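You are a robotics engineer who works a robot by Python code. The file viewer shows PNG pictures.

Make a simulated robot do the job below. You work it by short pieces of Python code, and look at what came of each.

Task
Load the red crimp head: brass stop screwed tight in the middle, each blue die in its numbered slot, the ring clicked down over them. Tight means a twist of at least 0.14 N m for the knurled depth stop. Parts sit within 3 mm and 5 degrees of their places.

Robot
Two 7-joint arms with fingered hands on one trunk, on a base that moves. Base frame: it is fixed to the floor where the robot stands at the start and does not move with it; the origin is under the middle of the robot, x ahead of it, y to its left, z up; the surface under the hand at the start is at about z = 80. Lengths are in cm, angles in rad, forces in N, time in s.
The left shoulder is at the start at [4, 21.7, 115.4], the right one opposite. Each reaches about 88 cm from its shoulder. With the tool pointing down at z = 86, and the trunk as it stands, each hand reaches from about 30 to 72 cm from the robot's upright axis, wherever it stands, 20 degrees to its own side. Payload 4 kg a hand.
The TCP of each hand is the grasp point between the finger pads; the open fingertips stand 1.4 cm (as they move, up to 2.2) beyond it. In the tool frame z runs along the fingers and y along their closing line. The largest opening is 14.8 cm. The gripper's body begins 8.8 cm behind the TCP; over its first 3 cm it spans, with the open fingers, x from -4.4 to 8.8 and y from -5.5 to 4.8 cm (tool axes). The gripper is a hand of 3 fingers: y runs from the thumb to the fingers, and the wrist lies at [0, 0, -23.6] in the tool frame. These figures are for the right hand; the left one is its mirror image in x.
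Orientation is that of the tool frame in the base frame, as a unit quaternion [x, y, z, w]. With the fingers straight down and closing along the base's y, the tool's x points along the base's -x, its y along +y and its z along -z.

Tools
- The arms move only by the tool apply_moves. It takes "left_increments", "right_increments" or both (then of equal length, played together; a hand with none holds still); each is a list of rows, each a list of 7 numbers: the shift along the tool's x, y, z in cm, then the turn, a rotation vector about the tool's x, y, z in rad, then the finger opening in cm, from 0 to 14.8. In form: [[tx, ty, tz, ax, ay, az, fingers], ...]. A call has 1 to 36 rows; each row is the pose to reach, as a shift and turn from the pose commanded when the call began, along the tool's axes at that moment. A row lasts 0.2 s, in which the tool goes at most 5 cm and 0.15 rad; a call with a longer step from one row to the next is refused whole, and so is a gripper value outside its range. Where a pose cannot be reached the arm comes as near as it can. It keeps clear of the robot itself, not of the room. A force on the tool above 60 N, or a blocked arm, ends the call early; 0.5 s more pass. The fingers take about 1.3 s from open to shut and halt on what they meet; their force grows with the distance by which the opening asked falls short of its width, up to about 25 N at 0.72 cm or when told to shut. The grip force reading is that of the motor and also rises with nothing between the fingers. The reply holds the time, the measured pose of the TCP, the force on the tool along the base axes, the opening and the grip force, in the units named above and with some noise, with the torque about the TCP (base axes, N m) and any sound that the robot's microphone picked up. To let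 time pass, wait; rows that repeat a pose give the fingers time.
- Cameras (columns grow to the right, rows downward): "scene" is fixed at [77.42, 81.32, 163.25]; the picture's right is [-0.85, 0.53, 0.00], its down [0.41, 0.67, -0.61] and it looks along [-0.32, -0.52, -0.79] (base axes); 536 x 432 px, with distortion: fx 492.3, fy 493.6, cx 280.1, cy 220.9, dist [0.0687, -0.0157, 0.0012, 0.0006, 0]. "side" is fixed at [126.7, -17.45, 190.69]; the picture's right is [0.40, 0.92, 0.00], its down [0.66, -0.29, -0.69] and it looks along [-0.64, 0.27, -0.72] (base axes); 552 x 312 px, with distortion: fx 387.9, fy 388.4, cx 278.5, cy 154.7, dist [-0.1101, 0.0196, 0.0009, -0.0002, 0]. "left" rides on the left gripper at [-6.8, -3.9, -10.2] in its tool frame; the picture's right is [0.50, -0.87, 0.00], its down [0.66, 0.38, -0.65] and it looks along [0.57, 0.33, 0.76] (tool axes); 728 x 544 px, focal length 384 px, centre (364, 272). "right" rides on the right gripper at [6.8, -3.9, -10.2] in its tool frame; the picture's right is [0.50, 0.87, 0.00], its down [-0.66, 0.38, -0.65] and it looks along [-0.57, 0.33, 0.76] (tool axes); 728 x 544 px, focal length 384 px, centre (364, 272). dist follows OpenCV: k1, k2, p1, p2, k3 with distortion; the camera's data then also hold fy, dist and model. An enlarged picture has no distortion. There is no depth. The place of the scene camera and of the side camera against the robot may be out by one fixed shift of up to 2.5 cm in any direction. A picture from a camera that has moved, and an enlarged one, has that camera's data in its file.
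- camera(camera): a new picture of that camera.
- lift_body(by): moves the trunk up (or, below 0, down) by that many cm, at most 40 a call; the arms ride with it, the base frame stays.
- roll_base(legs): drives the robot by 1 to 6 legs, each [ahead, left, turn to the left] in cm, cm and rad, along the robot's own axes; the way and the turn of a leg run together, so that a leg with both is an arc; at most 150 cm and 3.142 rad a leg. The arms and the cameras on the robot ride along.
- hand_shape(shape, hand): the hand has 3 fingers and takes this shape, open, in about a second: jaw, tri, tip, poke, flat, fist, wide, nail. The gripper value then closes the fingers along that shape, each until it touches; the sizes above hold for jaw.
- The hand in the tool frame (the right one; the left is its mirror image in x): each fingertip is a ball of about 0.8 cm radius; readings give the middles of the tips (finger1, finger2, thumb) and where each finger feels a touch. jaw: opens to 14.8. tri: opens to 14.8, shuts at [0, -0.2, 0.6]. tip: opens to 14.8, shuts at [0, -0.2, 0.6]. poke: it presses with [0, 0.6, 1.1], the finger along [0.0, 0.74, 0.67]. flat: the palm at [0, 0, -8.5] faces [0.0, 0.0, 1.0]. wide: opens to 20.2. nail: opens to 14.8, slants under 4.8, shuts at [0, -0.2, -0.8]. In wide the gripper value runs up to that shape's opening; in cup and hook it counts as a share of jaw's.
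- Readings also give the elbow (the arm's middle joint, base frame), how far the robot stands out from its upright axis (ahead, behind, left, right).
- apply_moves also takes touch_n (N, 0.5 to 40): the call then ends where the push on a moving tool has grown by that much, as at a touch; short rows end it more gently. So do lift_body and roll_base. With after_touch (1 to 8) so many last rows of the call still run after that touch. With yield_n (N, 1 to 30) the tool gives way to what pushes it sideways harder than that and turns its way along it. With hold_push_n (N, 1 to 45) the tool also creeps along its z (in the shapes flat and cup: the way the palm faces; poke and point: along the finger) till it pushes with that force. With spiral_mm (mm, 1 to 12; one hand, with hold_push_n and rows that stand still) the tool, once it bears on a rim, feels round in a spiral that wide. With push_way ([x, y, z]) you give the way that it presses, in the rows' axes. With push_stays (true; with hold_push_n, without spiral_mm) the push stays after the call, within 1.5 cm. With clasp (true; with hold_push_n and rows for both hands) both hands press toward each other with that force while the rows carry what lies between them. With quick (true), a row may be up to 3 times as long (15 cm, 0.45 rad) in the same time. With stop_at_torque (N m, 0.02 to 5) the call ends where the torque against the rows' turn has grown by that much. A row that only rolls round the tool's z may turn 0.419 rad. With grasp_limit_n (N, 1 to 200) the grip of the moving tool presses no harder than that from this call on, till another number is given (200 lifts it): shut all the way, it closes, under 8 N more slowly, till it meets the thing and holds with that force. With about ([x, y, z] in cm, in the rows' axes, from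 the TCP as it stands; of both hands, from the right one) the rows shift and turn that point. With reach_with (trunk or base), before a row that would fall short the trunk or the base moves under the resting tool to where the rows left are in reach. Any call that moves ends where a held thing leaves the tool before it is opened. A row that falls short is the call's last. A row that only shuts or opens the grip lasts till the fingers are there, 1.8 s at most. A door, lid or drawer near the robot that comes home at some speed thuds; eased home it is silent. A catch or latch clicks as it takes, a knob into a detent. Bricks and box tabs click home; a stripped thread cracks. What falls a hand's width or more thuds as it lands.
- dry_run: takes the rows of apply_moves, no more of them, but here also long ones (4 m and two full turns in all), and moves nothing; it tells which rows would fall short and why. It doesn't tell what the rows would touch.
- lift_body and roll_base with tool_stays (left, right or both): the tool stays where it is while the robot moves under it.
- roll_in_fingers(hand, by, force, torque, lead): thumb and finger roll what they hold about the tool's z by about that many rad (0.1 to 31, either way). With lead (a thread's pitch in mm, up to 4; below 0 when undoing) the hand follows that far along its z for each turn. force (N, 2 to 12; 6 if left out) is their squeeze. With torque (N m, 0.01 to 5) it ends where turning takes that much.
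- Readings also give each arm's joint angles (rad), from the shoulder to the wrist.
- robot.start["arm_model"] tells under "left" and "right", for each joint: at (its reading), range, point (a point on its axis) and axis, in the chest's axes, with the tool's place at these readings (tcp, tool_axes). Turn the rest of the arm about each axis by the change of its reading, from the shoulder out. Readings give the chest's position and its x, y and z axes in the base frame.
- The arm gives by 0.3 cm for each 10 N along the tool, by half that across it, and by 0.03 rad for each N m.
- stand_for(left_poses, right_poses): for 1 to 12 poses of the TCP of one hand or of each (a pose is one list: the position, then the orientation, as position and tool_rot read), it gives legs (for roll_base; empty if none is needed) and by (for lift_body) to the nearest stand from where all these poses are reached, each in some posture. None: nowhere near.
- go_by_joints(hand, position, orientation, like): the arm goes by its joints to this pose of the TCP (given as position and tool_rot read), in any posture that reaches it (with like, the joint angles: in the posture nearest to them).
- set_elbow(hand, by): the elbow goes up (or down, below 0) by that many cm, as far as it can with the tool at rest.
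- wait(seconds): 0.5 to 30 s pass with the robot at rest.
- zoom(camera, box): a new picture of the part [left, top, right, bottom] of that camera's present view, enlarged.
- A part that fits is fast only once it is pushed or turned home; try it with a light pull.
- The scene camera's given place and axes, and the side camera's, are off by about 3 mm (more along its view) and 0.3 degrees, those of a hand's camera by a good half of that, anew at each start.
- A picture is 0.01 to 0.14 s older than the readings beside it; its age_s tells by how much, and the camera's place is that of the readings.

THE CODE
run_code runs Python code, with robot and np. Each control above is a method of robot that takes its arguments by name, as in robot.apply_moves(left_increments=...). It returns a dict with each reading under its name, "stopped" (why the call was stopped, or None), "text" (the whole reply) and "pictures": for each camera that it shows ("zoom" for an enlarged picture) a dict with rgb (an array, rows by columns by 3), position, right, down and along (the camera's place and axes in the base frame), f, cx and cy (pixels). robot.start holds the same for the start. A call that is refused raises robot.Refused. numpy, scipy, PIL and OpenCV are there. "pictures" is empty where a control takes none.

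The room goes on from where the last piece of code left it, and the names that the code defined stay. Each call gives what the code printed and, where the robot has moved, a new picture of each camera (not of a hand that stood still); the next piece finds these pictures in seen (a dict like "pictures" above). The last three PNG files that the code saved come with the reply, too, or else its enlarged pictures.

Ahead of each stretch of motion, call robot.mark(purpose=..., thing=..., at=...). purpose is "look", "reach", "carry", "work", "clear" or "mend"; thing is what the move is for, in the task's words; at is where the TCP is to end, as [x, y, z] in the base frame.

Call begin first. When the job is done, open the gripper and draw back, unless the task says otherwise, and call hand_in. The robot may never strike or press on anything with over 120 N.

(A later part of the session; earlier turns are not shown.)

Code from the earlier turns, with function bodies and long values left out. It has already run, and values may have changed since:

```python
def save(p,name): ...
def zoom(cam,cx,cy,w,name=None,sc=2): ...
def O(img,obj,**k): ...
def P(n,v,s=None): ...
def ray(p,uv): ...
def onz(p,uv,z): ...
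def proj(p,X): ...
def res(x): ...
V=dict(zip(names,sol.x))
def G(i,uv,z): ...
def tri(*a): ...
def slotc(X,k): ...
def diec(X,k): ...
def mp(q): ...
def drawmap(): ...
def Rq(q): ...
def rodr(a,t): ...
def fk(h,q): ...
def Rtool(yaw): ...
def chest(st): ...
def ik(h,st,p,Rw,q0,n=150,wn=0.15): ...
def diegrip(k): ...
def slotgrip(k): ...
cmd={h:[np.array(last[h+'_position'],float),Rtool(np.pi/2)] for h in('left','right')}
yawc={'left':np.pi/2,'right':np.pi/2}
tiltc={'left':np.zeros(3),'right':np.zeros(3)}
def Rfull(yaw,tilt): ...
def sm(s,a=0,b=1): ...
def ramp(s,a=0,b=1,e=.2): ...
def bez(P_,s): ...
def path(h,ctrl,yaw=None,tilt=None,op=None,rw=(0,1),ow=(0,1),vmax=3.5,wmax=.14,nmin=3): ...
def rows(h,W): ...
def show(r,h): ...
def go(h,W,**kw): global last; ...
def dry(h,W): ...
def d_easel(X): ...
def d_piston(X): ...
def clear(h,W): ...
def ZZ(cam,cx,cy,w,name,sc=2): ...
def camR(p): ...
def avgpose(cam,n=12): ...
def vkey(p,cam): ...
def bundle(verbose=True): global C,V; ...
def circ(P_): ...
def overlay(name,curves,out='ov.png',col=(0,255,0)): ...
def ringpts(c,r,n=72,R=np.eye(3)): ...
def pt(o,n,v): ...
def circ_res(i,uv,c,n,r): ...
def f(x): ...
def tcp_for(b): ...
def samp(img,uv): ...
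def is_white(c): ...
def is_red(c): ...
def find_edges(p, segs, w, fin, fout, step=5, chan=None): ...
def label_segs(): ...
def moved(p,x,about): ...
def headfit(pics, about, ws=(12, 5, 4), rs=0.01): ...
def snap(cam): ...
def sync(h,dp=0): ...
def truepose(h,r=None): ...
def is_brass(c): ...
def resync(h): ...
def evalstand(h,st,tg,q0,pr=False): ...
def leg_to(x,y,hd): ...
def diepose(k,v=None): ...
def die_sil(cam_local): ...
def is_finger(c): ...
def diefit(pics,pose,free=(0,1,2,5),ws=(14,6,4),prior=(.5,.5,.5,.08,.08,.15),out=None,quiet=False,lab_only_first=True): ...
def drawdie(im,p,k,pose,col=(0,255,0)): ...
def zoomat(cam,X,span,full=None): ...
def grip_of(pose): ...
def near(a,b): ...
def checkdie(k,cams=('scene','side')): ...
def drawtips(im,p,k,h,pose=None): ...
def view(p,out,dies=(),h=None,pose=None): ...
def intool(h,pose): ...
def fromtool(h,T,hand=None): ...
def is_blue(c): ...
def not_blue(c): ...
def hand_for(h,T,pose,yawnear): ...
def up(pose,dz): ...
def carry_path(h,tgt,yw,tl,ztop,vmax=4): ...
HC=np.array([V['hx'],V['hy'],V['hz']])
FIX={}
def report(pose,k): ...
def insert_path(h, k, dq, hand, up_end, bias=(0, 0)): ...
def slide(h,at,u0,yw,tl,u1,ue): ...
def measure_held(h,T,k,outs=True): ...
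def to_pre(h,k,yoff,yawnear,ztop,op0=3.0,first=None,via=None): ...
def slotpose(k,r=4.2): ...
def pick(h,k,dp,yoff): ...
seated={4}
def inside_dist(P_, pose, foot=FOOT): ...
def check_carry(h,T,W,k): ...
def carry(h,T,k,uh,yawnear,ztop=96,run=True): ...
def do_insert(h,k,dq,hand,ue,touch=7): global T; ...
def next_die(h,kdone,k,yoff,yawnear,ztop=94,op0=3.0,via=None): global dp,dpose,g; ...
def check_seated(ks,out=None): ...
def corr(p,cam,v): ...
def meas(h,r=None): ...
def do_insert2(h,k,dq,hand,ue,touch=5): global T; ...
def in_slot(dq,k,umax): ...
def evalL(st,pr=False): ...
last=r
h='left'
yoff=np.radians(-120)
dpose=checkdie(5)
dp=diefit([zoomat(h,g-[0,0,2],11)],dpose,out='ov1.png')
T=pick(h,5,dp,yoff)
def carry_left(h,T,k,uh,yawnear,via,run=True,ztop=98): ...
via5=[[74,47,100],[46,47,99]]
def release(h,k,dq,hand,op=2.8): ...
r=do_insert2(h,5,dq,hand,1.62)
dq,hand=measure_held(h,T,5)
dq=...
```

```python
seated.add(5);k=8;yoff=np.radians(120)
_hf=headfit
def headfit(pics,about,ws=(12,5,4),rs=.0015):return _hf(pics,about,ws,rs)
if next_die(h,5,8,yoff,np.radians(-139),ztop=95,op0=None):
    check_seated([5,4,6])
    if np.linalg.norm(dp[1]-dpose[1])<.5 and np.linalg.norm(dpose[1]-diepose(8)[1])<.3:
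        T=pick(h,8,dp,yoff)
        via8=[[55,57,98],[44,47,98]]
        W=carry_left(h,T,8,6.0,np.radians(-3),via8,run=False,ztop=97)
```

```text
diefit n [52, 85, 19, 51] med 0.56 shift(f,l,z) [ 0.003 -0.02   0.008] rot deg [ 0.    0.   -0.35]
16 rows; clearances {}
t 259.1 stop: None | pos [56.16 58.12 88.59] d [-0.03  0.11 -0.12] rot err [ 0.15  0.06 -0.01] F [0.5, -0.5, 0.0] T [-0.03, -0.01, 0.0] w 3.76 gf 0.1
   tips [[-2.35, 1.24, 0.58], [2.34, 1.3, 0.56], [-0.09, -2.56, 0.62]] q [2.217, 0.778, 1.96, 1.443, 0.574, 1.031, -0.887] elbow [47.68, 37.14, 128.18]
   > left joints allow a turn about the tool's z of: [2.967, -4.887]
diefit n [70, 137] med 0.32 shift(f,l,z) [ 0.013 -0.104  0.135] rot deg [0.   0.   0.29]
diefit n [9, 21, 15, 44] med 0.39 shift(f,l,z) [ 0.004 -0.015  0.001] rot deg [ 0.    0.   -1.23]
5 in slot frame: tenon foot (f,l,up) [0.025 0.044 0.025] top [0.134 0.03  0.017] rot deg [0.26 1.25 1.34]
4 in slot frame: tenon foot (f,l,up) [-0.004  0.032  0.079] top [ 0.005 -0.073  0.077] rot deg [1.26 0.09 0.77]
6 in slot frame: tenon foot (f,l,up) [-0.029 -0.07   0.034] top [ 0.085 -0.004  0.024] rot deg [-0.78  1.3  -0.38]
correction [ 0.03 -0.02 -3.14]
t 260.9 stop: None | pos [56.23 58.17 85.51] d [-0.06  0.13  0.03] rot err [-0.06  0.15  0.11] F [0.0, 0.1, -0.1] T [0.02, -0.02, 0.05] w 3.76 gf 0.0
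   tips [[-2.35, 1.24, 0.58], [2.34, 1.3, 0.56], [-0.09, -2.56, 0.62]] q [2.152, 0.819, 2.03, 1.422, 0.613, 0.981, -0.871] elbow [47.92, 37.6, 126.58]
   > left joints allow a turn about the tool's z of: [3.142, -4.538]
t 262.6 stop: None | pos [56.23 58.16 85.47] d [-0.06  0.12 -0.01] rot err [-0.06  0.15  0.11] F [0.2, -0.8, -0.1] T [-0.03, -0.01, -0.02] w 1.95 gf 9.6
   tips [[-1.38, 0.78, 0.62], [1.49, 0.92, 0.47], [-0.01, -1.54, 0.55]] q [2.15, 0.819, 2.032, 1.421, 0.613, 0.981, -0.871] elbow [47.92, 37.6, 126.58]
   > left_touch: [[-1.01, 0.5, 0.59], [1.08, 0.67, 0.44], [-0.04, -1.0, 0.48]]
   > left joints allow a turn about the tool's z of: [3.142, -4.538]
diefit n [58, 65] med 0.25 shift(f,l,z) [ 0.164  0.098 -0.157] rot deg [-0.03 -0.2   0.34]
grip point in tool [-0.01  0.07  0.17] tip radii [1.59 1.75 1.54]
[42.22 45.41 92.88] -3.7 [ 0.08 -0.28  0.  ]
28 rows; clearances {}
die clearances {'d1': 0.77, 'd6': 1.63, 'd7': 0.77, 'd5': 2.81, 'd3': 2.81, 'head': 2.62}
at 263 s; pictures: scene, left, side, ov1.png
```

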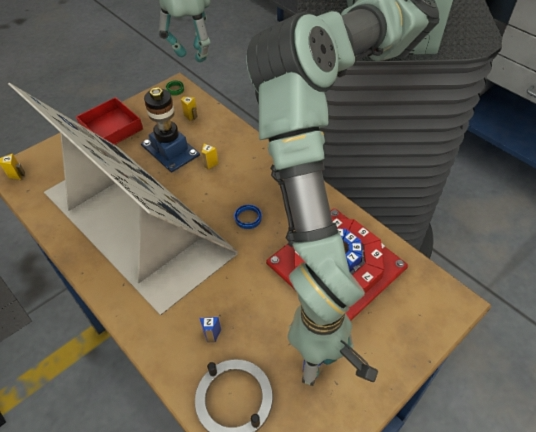

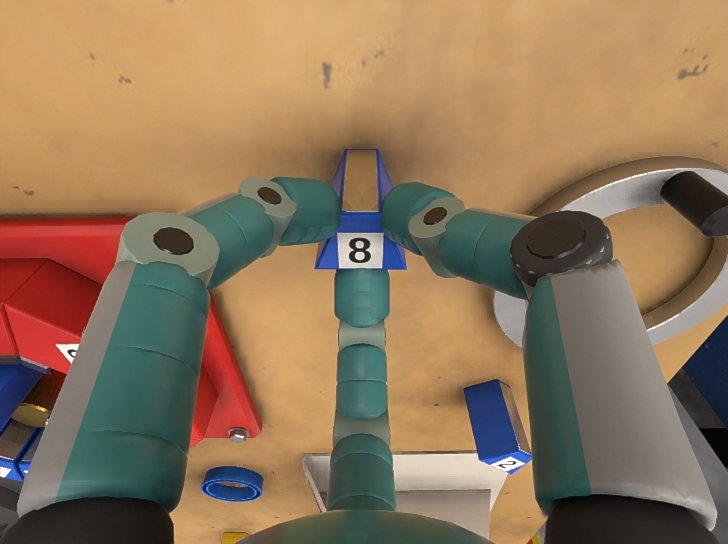

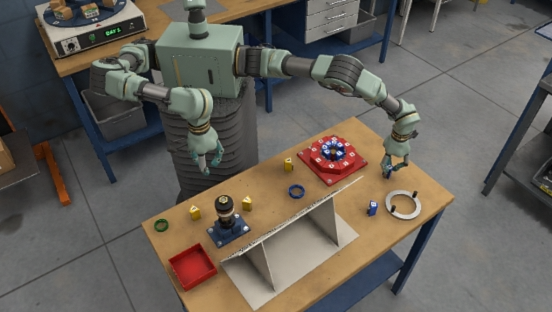

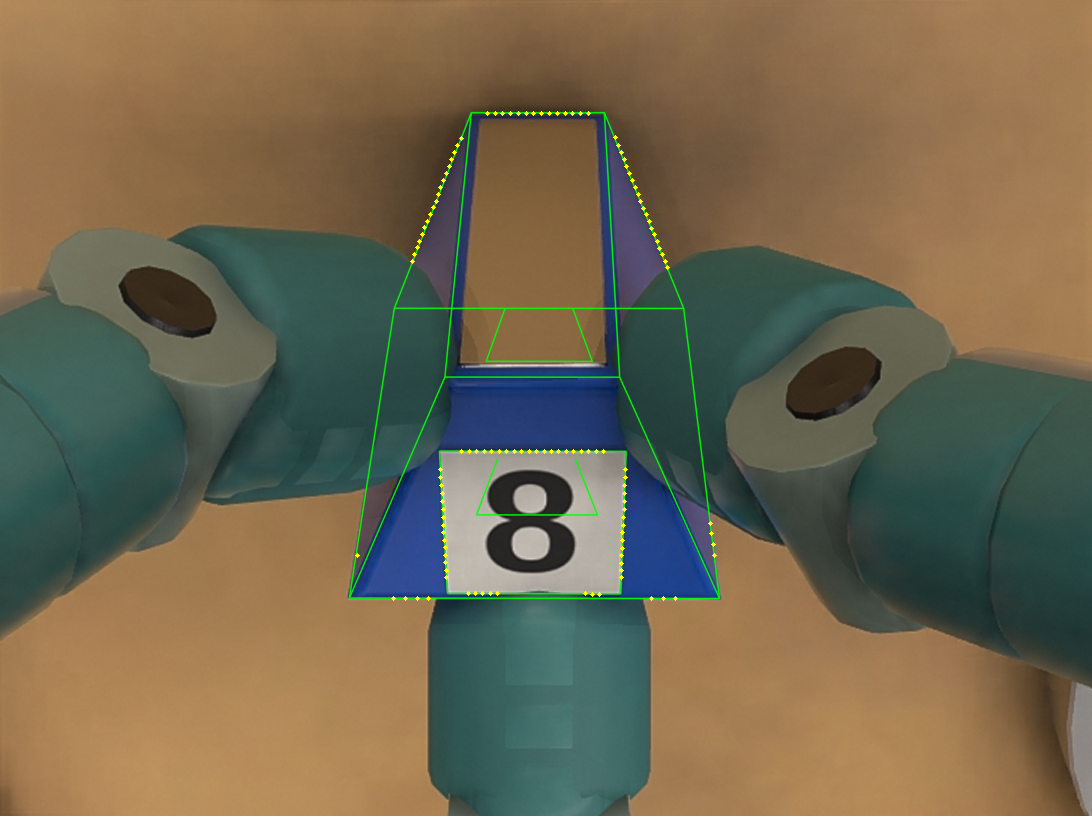

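```python
r=carry_left(h,T,8,6.0,np.radians(-3),via8,ztop=97)
dq,hand=measure_held(h,T,8)
```

```text
[42.22 45.41 92.88] -3.7 [ 0.08 -0.28  0.  ]
28 rows; clearances {}
die clearances {'d1': 0.77, 'd6': 1.63, 'd7': 0.77, 'd5': 2.81, 'd3': 2.81, 'head': 2.62}
t 268.4 stop: None | pos [42.34 45.12 92.87] d [ 0.12 -0.29 -0.01] rot err [-0.08  0.45 -0.16] F [-0.3, -0.1, -1.3] T [0.0, -0.01, -0.01] w 1.96 gf 14.3
   tips [[-1.4, 0.79, 0.5], [1.49, 0.92, 0.47], [-0.01, -1.54, 0.55]] q [1.847, 0.356, 1.625, 2.265, 1.018, 1.538, 0.572] elbow [51.38, 19.84, 123.91]
   > left_touch: [[-1.03, 0.5, 0.51], [1.03, 0.62, 0.52], [-0.1, -1.06, 0.44]]
   > left joints allow a turn about the tool's z of: [5.585, -3.142]
headfit labels [1, 2, 6, 7] n 75 med 0.47 dp [ 0.032 -0.049  0.061] dr deg [ 0.01 -0.02  0.11]
diefit n [56, 57] med 0.3 shift(f,l,z) [0.034 0.016 0.027] rot deg [ 0.73 -0.15 -1.  ]
in slot frame: tenon foot (f,l,up) [0.182 0.174 6.051] top [0.143 0.131 6.053] rot deg [ 0.42 -0.44 -1.04]
diefit n [56, 58, 18, 10, 18, 8] med 0.47 shift(f,l,z) [-0.05   0.001 -0.073] rot deg [-0.03 -0.23 -0.1 ]
in slot frame: tenon foot (f,l,up) [0.15  0.176 5.972] top [0.091 0.136 5.976] rot deg [ 0.39 -0.67 -1.15]
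at 268 s; pictures: scene, left, side, ov1.png, ov2.png, ov3.png
```

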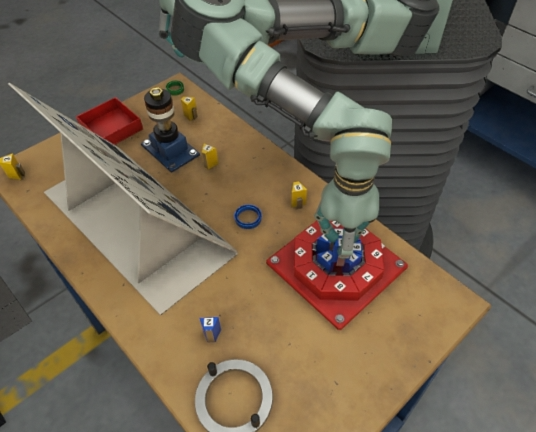

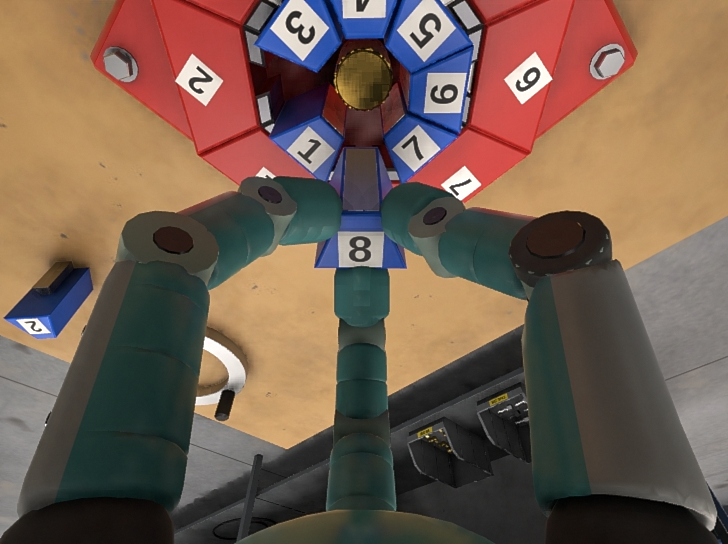

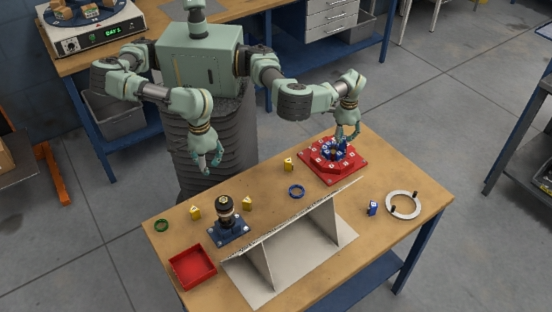

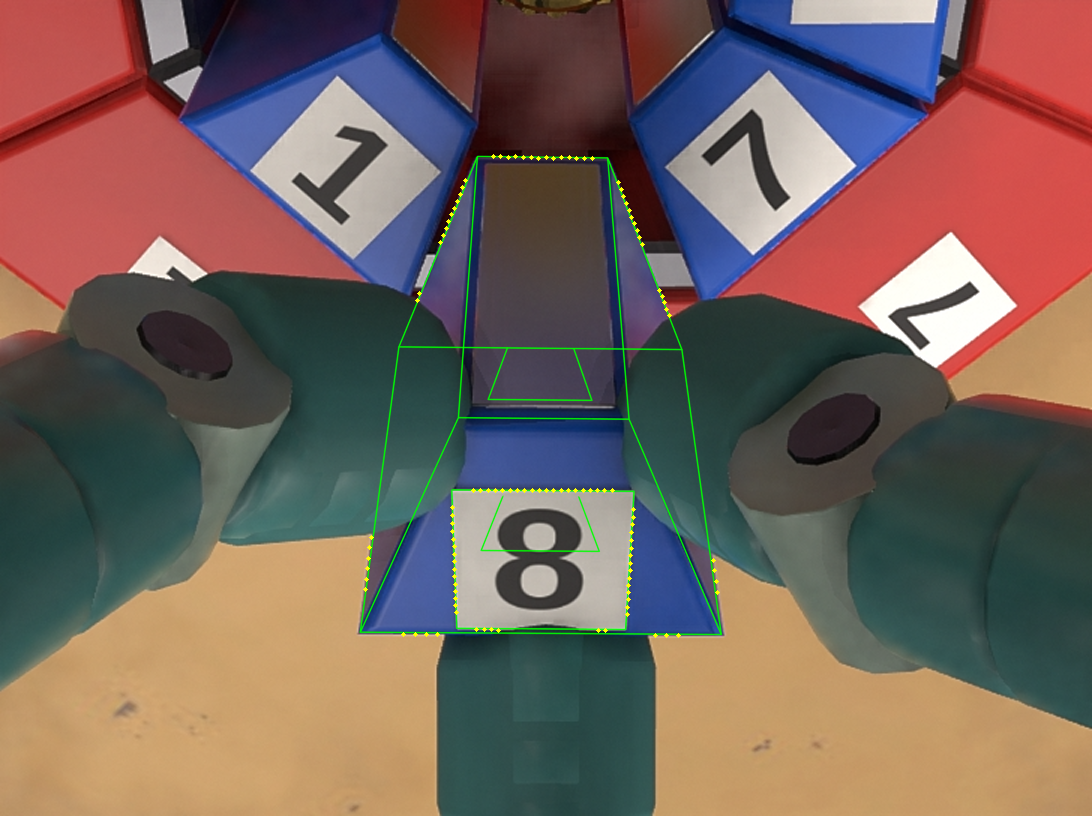

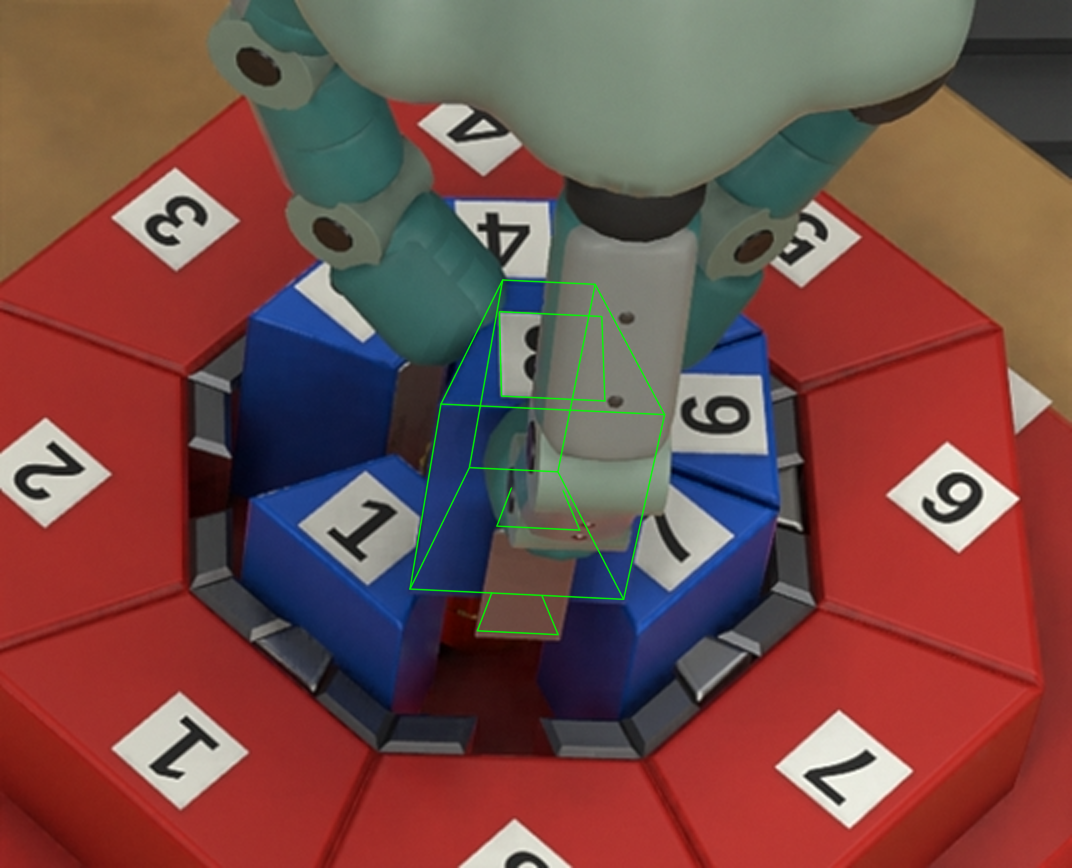

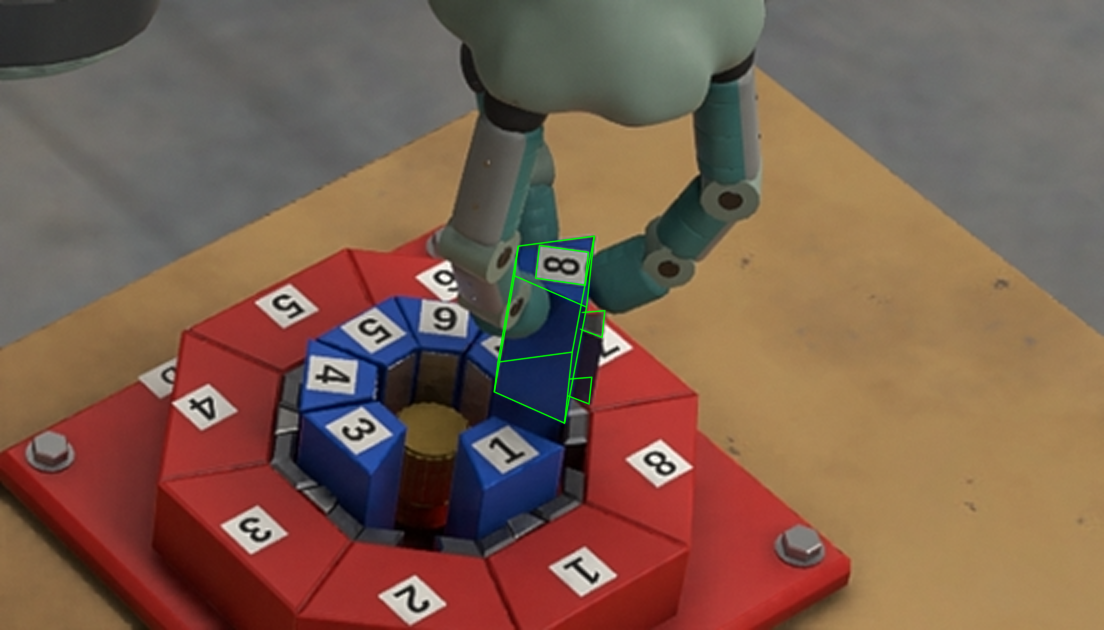

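```python
dq_=(dq[0],dq[1]+dq[0]@[-.03,0,0])
r=do_insert2(h,8,dq_,hand,1.45);T=(hand[1].T@dq[0],hand[1].T@(dq[1]-hand[0]))
dq,hand=measure_held(h,T,8)
if not r['stopped'] and in_slot(dq,8,1.7):dq=release(h,8,dq,hand)
```

```text
t 271.6 stop: stopped in row 14 (left hand): the force on the tool changed by as much as was asked; the commanded pose now lies on the row's line, as far along as the tool got | pos [42.14 45.46 89.62] d [-0.06  0.07  1.27] rot err [-0.07  0.16  0.12] F [-0.2, -0.6, -3.1] T [0.0, -0.01, 0.0] w 1.92 gf 13.5
   tips [[-1.4, 0.79, 0.5], [1.49, 0.92, 0.47], [-0.01, -1.54, 0.55]] q [1.761, 0.375, 1.707, 2.272, 1.127, 1.538, 0.559] elbow [52.24, 20.4, 120.86]
   > left_touch: [[-0.98, 0.53, 0.51], [0.97, 0.58, 0.6], [-0.11, -1.06, 0.54]]
   > left joints allow a turn about the tool's z of: [6.109, -3.142]
   > stopped in row 14 (left hand): the force on the tool changed by as much as was asked; the commanded pose now lies on the row's line, as far along as the tool got
headfit labels [2, 6, 7] n 68 med 0.49 dp [-0.007 -0.085 -0.118] dr deg [0.   0.01 0.  ]
diefit n [56, 19] med 0.14 shift(f,l,z) [ 0.028 -0.016  0.018] rot deg [ 0.41 -0.25 -0.13]
in slot frame: tenon foot (f,l,up) [ 0.025 -0.054  2.789] top [ 0.017 -0.107  2.789] rot deg [ 0.61 -0.1   0.03]
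diefit n [56, 18, 19, 20, 18, 17] med 0.33 shift(f,l,z) [-0.058  0.003 -0.071] rot deg [ 0.25  0.39 -0.11]
in slot frame: tenon foot (f,l,up) [-0.064 -0.028  2.727] top [-0.038 -0.103  2.725] rot deg [ 0.86  0.29 -0.08]
at 272 s; pictures: scene, left, side, ov1.png, ov2.png, ov3.png
```

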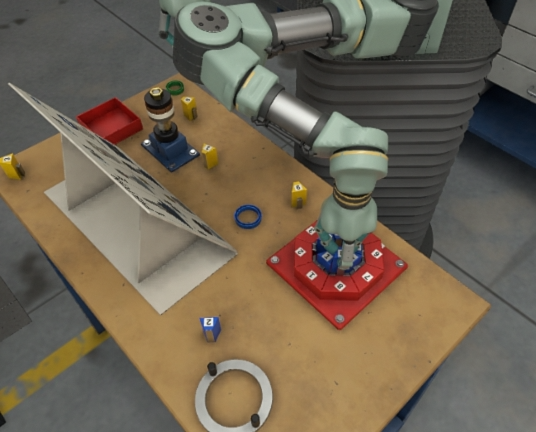

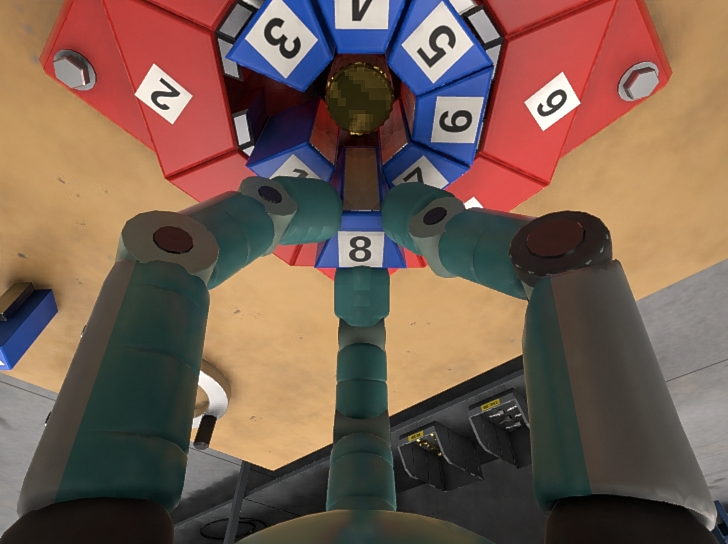

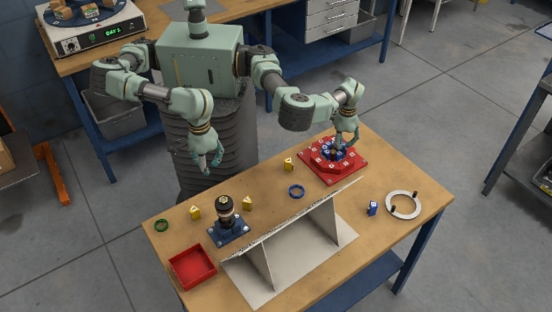

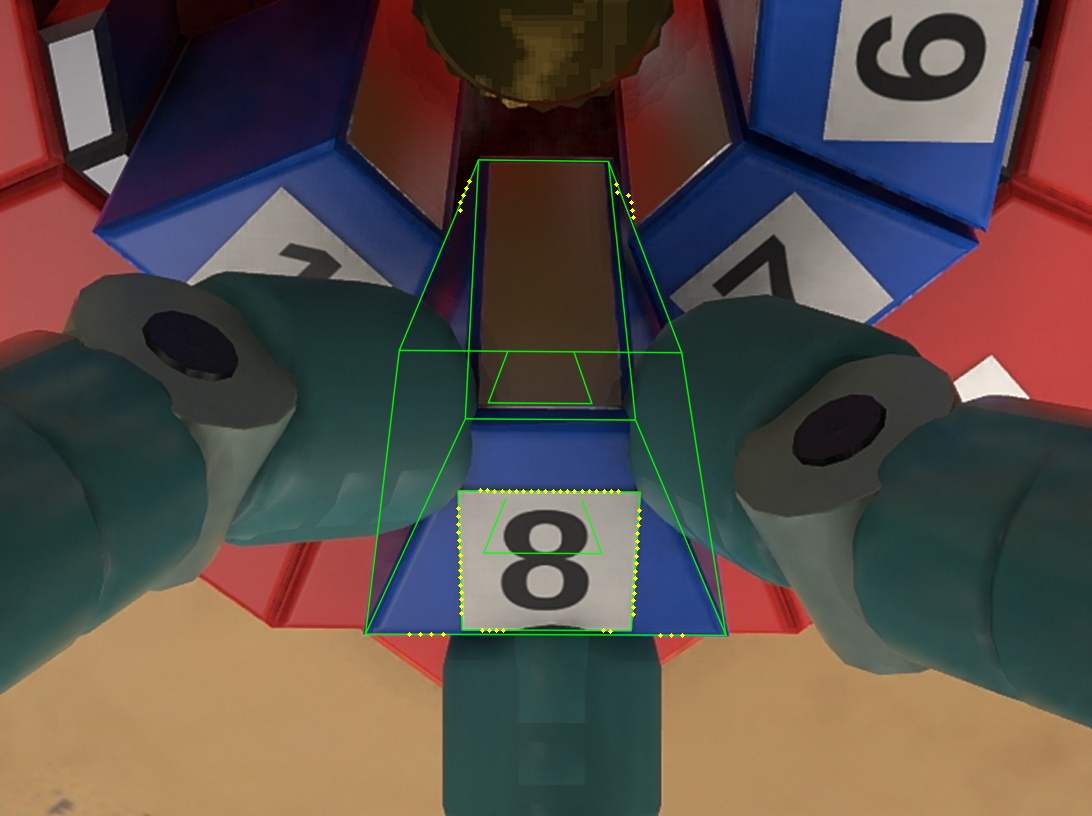

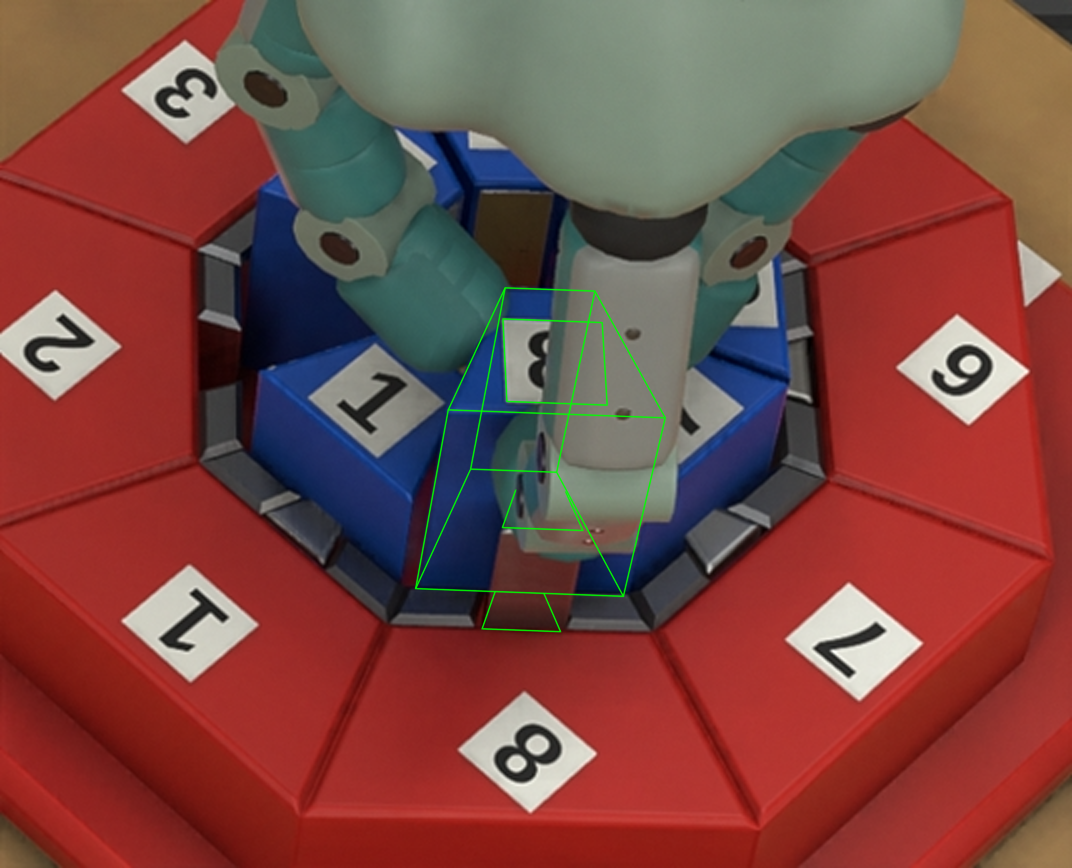

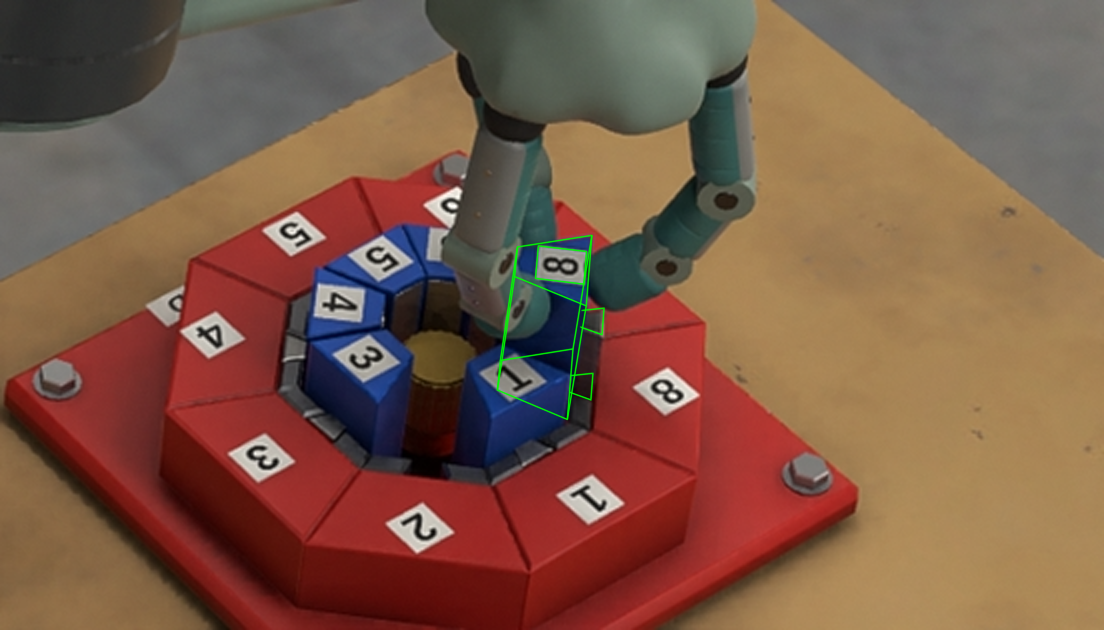

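```python
T=(hand[1].T@dq[0],hand[1].T@(dq[1]-hand[0]))
dq_=(dq[0],dq[1]+dq[0]@[-.03,-.02,0])
at,u0,yw,tl=insert_path(h,8,dq_,hand,0)
W=[(at(u),yw,tl,0.0) for u in [u0,u0-.08,2.5,2.25,1.95,1.65,1.45]]
robot.mark(purpose='carry',thing='blue die 8',at=[float(v) for v in at(1.45)])
r=go(h,W,touch_n=7)
dq,hand=measure_held(h,T,8)
if not r['stopped'] and in_slot(dq,8,1.7):dq=release(h,8,dq,hand)
```

```text
t 273.5 stop: None | pos [42.22 45.26 88.3 ] d [-0.01 -0.1  -0.08] rot err [-0.11  0.18  0.09] F [-0.1, 0.7, -1.5] T [0.01, -0.01, 0.01] w 1.92 gf 13.8
   tips [[-1.4, 0.79, 0.5], [1.51, 0.79, 0.49], [-0.01, -1.54, 0.55]] q [1.719, 0.367, 1.744, 2.269, 1.164, 1.538, 0.565] elbow [52.42, 20.05, 119.39]
   > left_touch: [[-0.93, 0.53, 0.54], [1.0, 0.59, 0.46], [-0.07, -1.02, 0.49]]
   > left joints allow a turn about the tool's z of: [6.283, -3.142]
headfit labels [2, 6] n 66 med 0.49 dp [ 0.036  0.1   -0.025] dr deg [-0.01  0.03 -0.07]
diefit n [58, 25] med 0.12 shift(f,l,z) [0.008 0.008 0.05 ] rot deg [-0.58  0.58  0.66]
in slot frame: tenon foot (f,l,up) [0.15  0.01  1.552] top [0.195 0.064 1.548] rot deg [-0.58  0.52  0.55]
diefit n [58, 26, 18, 5, 17, 14] med 0.31 shift(f,l,z) [-0.042  0.    -0.051] rot deg [-0.12  0.39  0.07]
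in slot frame: tenon foot (f,l,up) [ 0.076 -0.002  1.511] top [0.155 0.063 1.505] rot deg [-0.71  0.91  0.63]
t 274.6 stop: None | pos [42.23 45.26 88.34] d [ 0.   -0.1  -0.04] rot err [-0.11  0.02  0.09] F [-0.7, 0.3, 0.5] T [0.01, 0.01, 0.0] w 2.85 gf 0.1
   tips [[-1.87, 0.96, 0.58], [1.9, 1.15, 0.48], [0.03, -2.19, 0.59]] q [1.721, 0.368, 1.744, 2.269, 1.164, 1.538, 0.565] elbow [52.42, 20.05, 119.39]
   > left joints allow a turn about the tool's z of: [6.283, -3.142]
headfit labels [1, 2, 6, 8] n 80 med 0.48 dp [ 0.033  0.099 -0.041] dr deg [ 0.04  0.01 -0.06]
diefit n [71, 33, 15, 11, 16, 4] med 0.32 shift(f,l,z) [ 0.081 -0.014 -0.005] rot deg [ 0.78  0.38 -1.03]
in slot frame: tenon foot (f,l,up) [0.052 0.073 0.005] top [ 0.084 -0.001  0.002] rot deg [ 0.78  0.38 -1.03]
at 275 s; pictures: scene, left, side, ov1.png, ov2.png, ov3.png
```

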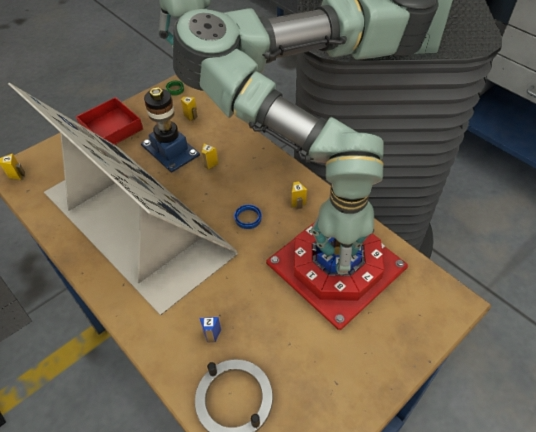

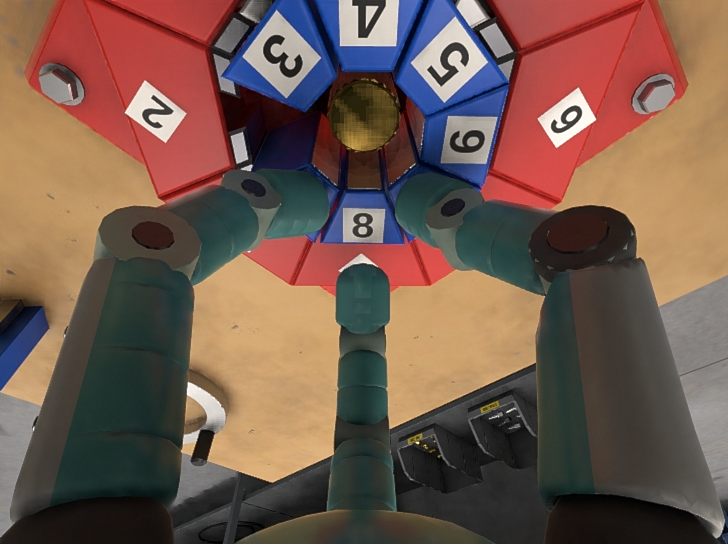

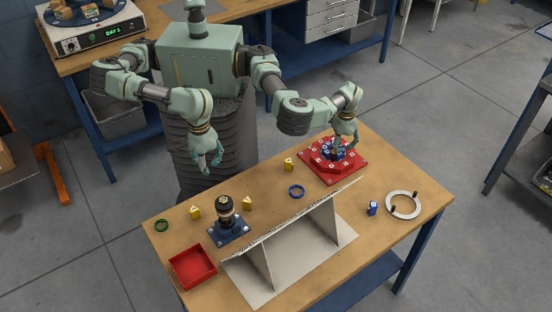

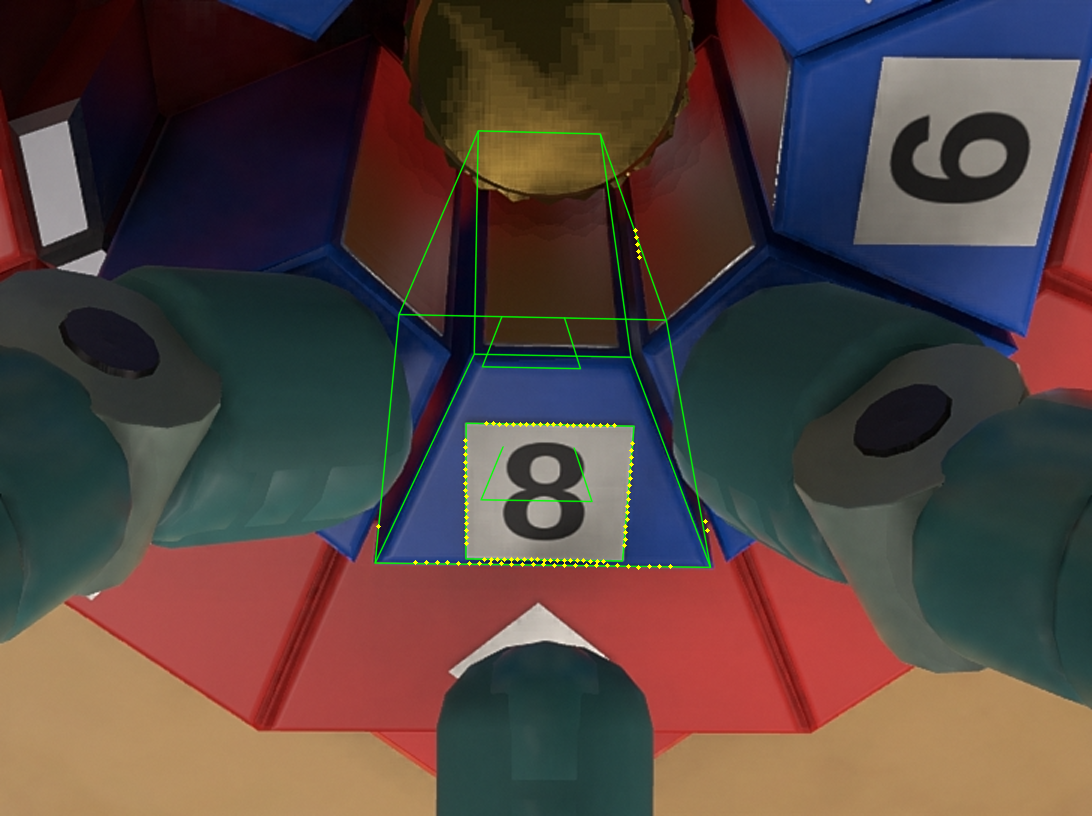

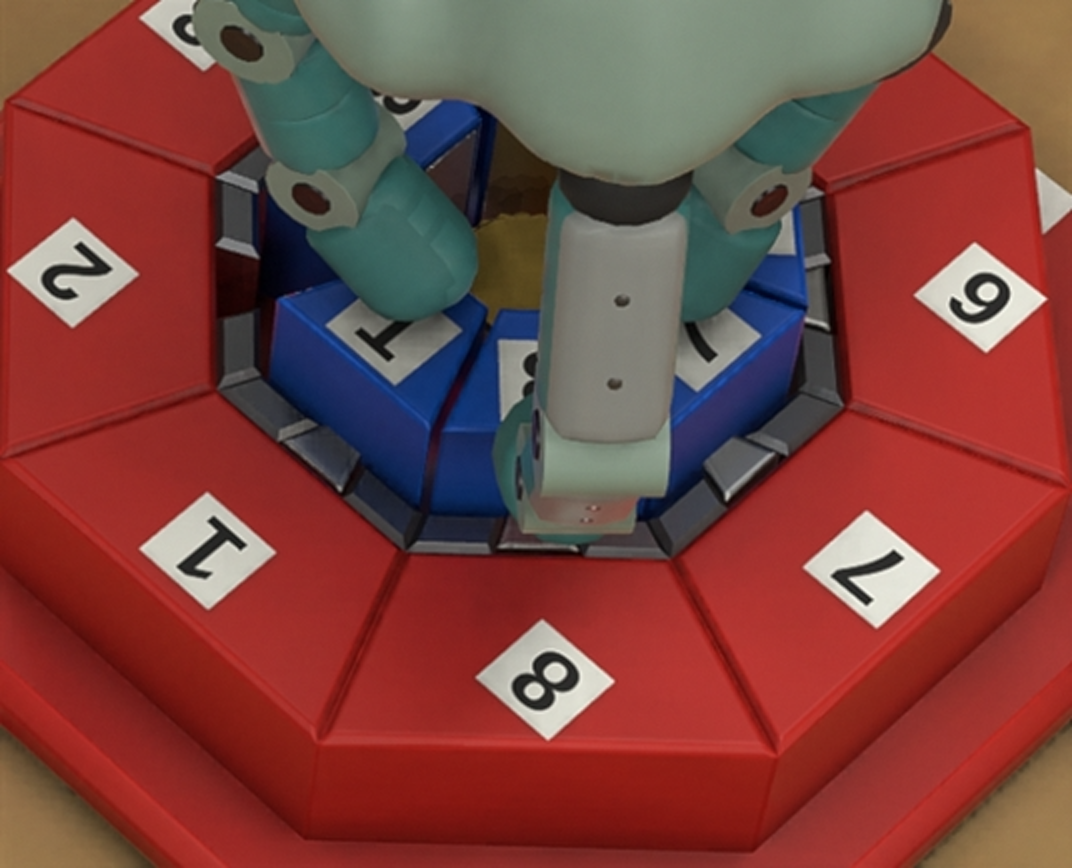

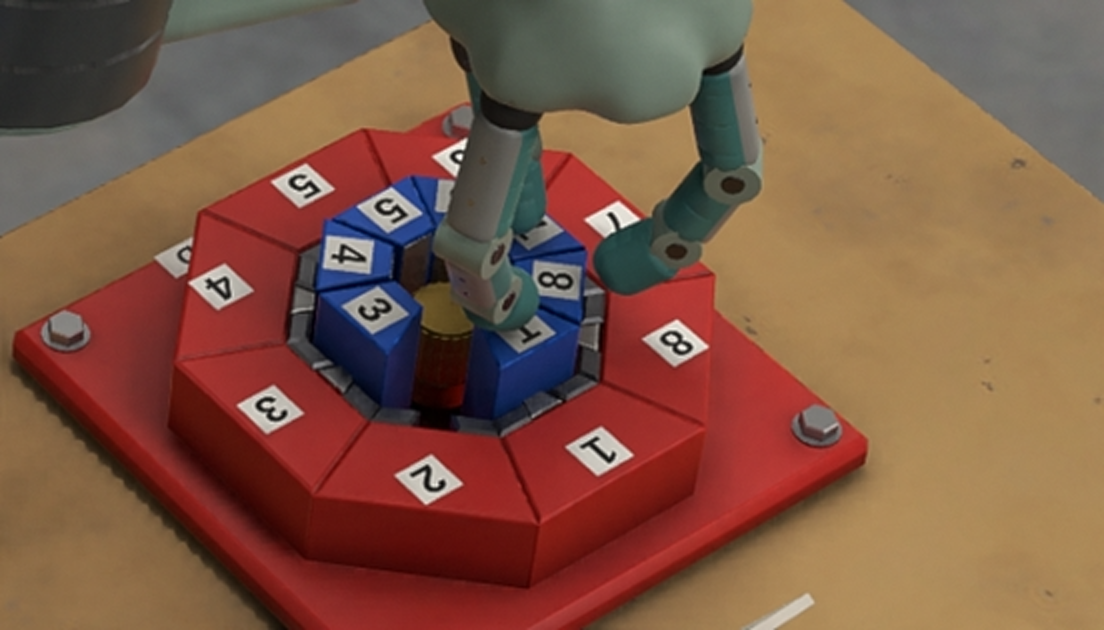

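```python
seated.add(8);k=2;yoff=np.radians(-120)
if next_die(h,8,2,yoff,np.radians(-59),ztop=96,op0=None,via=[[48,48,97],[66,47,97]]):
    el=np.array(last['left_elbow']);wr=meas(h)[0]+[0,0,23.6];fe=d_easel(np.linspace(el-[0,0,2.5],wr-[0,0,3.4],40)).min();print('forearm axis to easel at the grip',fe)
    check_seated([8,1,7])
    if fe>7 and np.linalg.norm(dp[1]-dpose[1])<.5 and np.linalg.norm(dpose[1]-diepose(2)[1])<.3:
        T=pick(h,2,dp,yoff)
        via2=[[66,46,99],[47,44,98]]
        W=carry_left(h,T,2,6.0,np.radians(26),via2,run=False,ztop=97)
```

```text
diefit n [48, 109, 22, 51] med 0.41 shift(f,l,z) [ 0.006 -0.004 -0.011] rot deg [0.  0.  0.3]
17 rows; clearances {('fing', 'easel'): (5.2, 12), ('palm', 'easel'): (5.0, 15), ('wrist', 'easel'): (3.8, 16)}
t 278.2 stop: None | pos [68.48 43.29 88.56] d [ 0.18  0.03 -0.13] rot err [-0.06  0.22 -0.12] F [-0.2, 0.2, -0.2] T [-0.03, 0.04, -0.01] w 3.7 gf 0.1
   tips [[-2.2, 1.33, 0.6], [2.21, 1.33, 0.69], [0.03, -2.65, 0.61]] q [1.702, 0.398, 1.829, 1.267, 0.895, 1.566, 0.581] elbow [52.57, 20.85, 118.9]
   > left joints allow a turn about the tool's z of: [4.363, -2.967]
diefit n [68, 102] med 0.24 shift(f,l,z) [-0.029  0.166  0.014] rot deg [ 0.    0.   -0.33]
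diefit n [48, 92, 22, 49] med 0.34 shift(f,l,z) [ 0.008 -0.006 -0.012] rot deg [0.   0.   0.41]
forearm axis to easel at the grip 8.294878657029585
8 in slot frame: tenon foot (f,l,up) [ 0.118 -0.099 -0.005] top [ 0.07  -0.002 -0.003] rot deg [-1.17 -0.57 -0.94]
1 in slot frame: tenon foot (f,l,up) [ 0.043  0.081 -0.005] top [ 0.024  0.02  -0.004] rot deg [ 0.66 -0.21 -0.49]
7 in slot frame: tenon foot (f,l,up) [-0.005  0.115  0.283] top [-0.026  0.161  0.284] rot deg [-0.52 -0.24  0.04]
correction [-0.27 -0.04 -3.21]
t 280.1 stop: None | pos [68.31 43.19 85.15] d [ 0.17 -0.13 -0.19] rot err [-0.06  0.22  0.32] F [-0.2, 0.1, 0.1] T [0.02, -0.01, 0.02] w 3.7 gf 0.0
   tips [[-2.2, 1.33, 0.6], [2.21, 1.33, 0.69], [0.03, -2.65, 0.61]] q [1.634, 0.403, 1.866, 1.26, 0.967, 1.529, 0.585] elbow [52.89, 20.83, 116.46]
   > left joints allow a turn about the tool's z of: [4.363, -2.618]
t 282.2 stop: None | pos [68.38 43.27 85.35] d [ 0.24 -0.05  0.01] rot err [-0.06  0.22  0.32] F [-0.6, -0.7, -1.1] T [0.0, 0.01, -0.02] w 2.03 gf 9.8
   tips [[-1.4, 0.85, 0.52], [1.54, 0.91, 0.49], [0.01, -1.57, 0.46]] q [1.635, 0.403, 1.866, 1.262, 0.965, 1.529, 0.585] elbow [52.89, 20.83, 116.46]
   > left_touch: [[-0.95, 0.56, 0.51], [1.0, 0.69, 0.51], [0.12, -1.07, 0.49]]
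   > left joints allow a turn about the tool's z of: [4.363, -2.618]
diefit n [68, 52] med 0.09 shift(f,l,z) [ 0.019 -0.137  0.213] rot deg [ 0.46 -0.33 -0.29]
grip point in tool [-0.03  0.03 -0.1 ] tip radii [1.64 1.79 1.57]
[43.13 41.11 92.61] 27.2 [-0.02 -0.58 -0.  ]
18 rows; clearances {('palm', 'easel'): (5.2, 2), ('wrist', 'easel'): (3.8, 0), ('fing', 'easel'): (5.3, 4)}
die clearances {'d1': 0.77, 'd3': 0.77, 'd4': 1.63, 'd7': 2.67, 'd8': 1.63, 'd5': 2.81, 'head': 2.62}
at 282 s; pictures: scene, left, side, ov1.png
```

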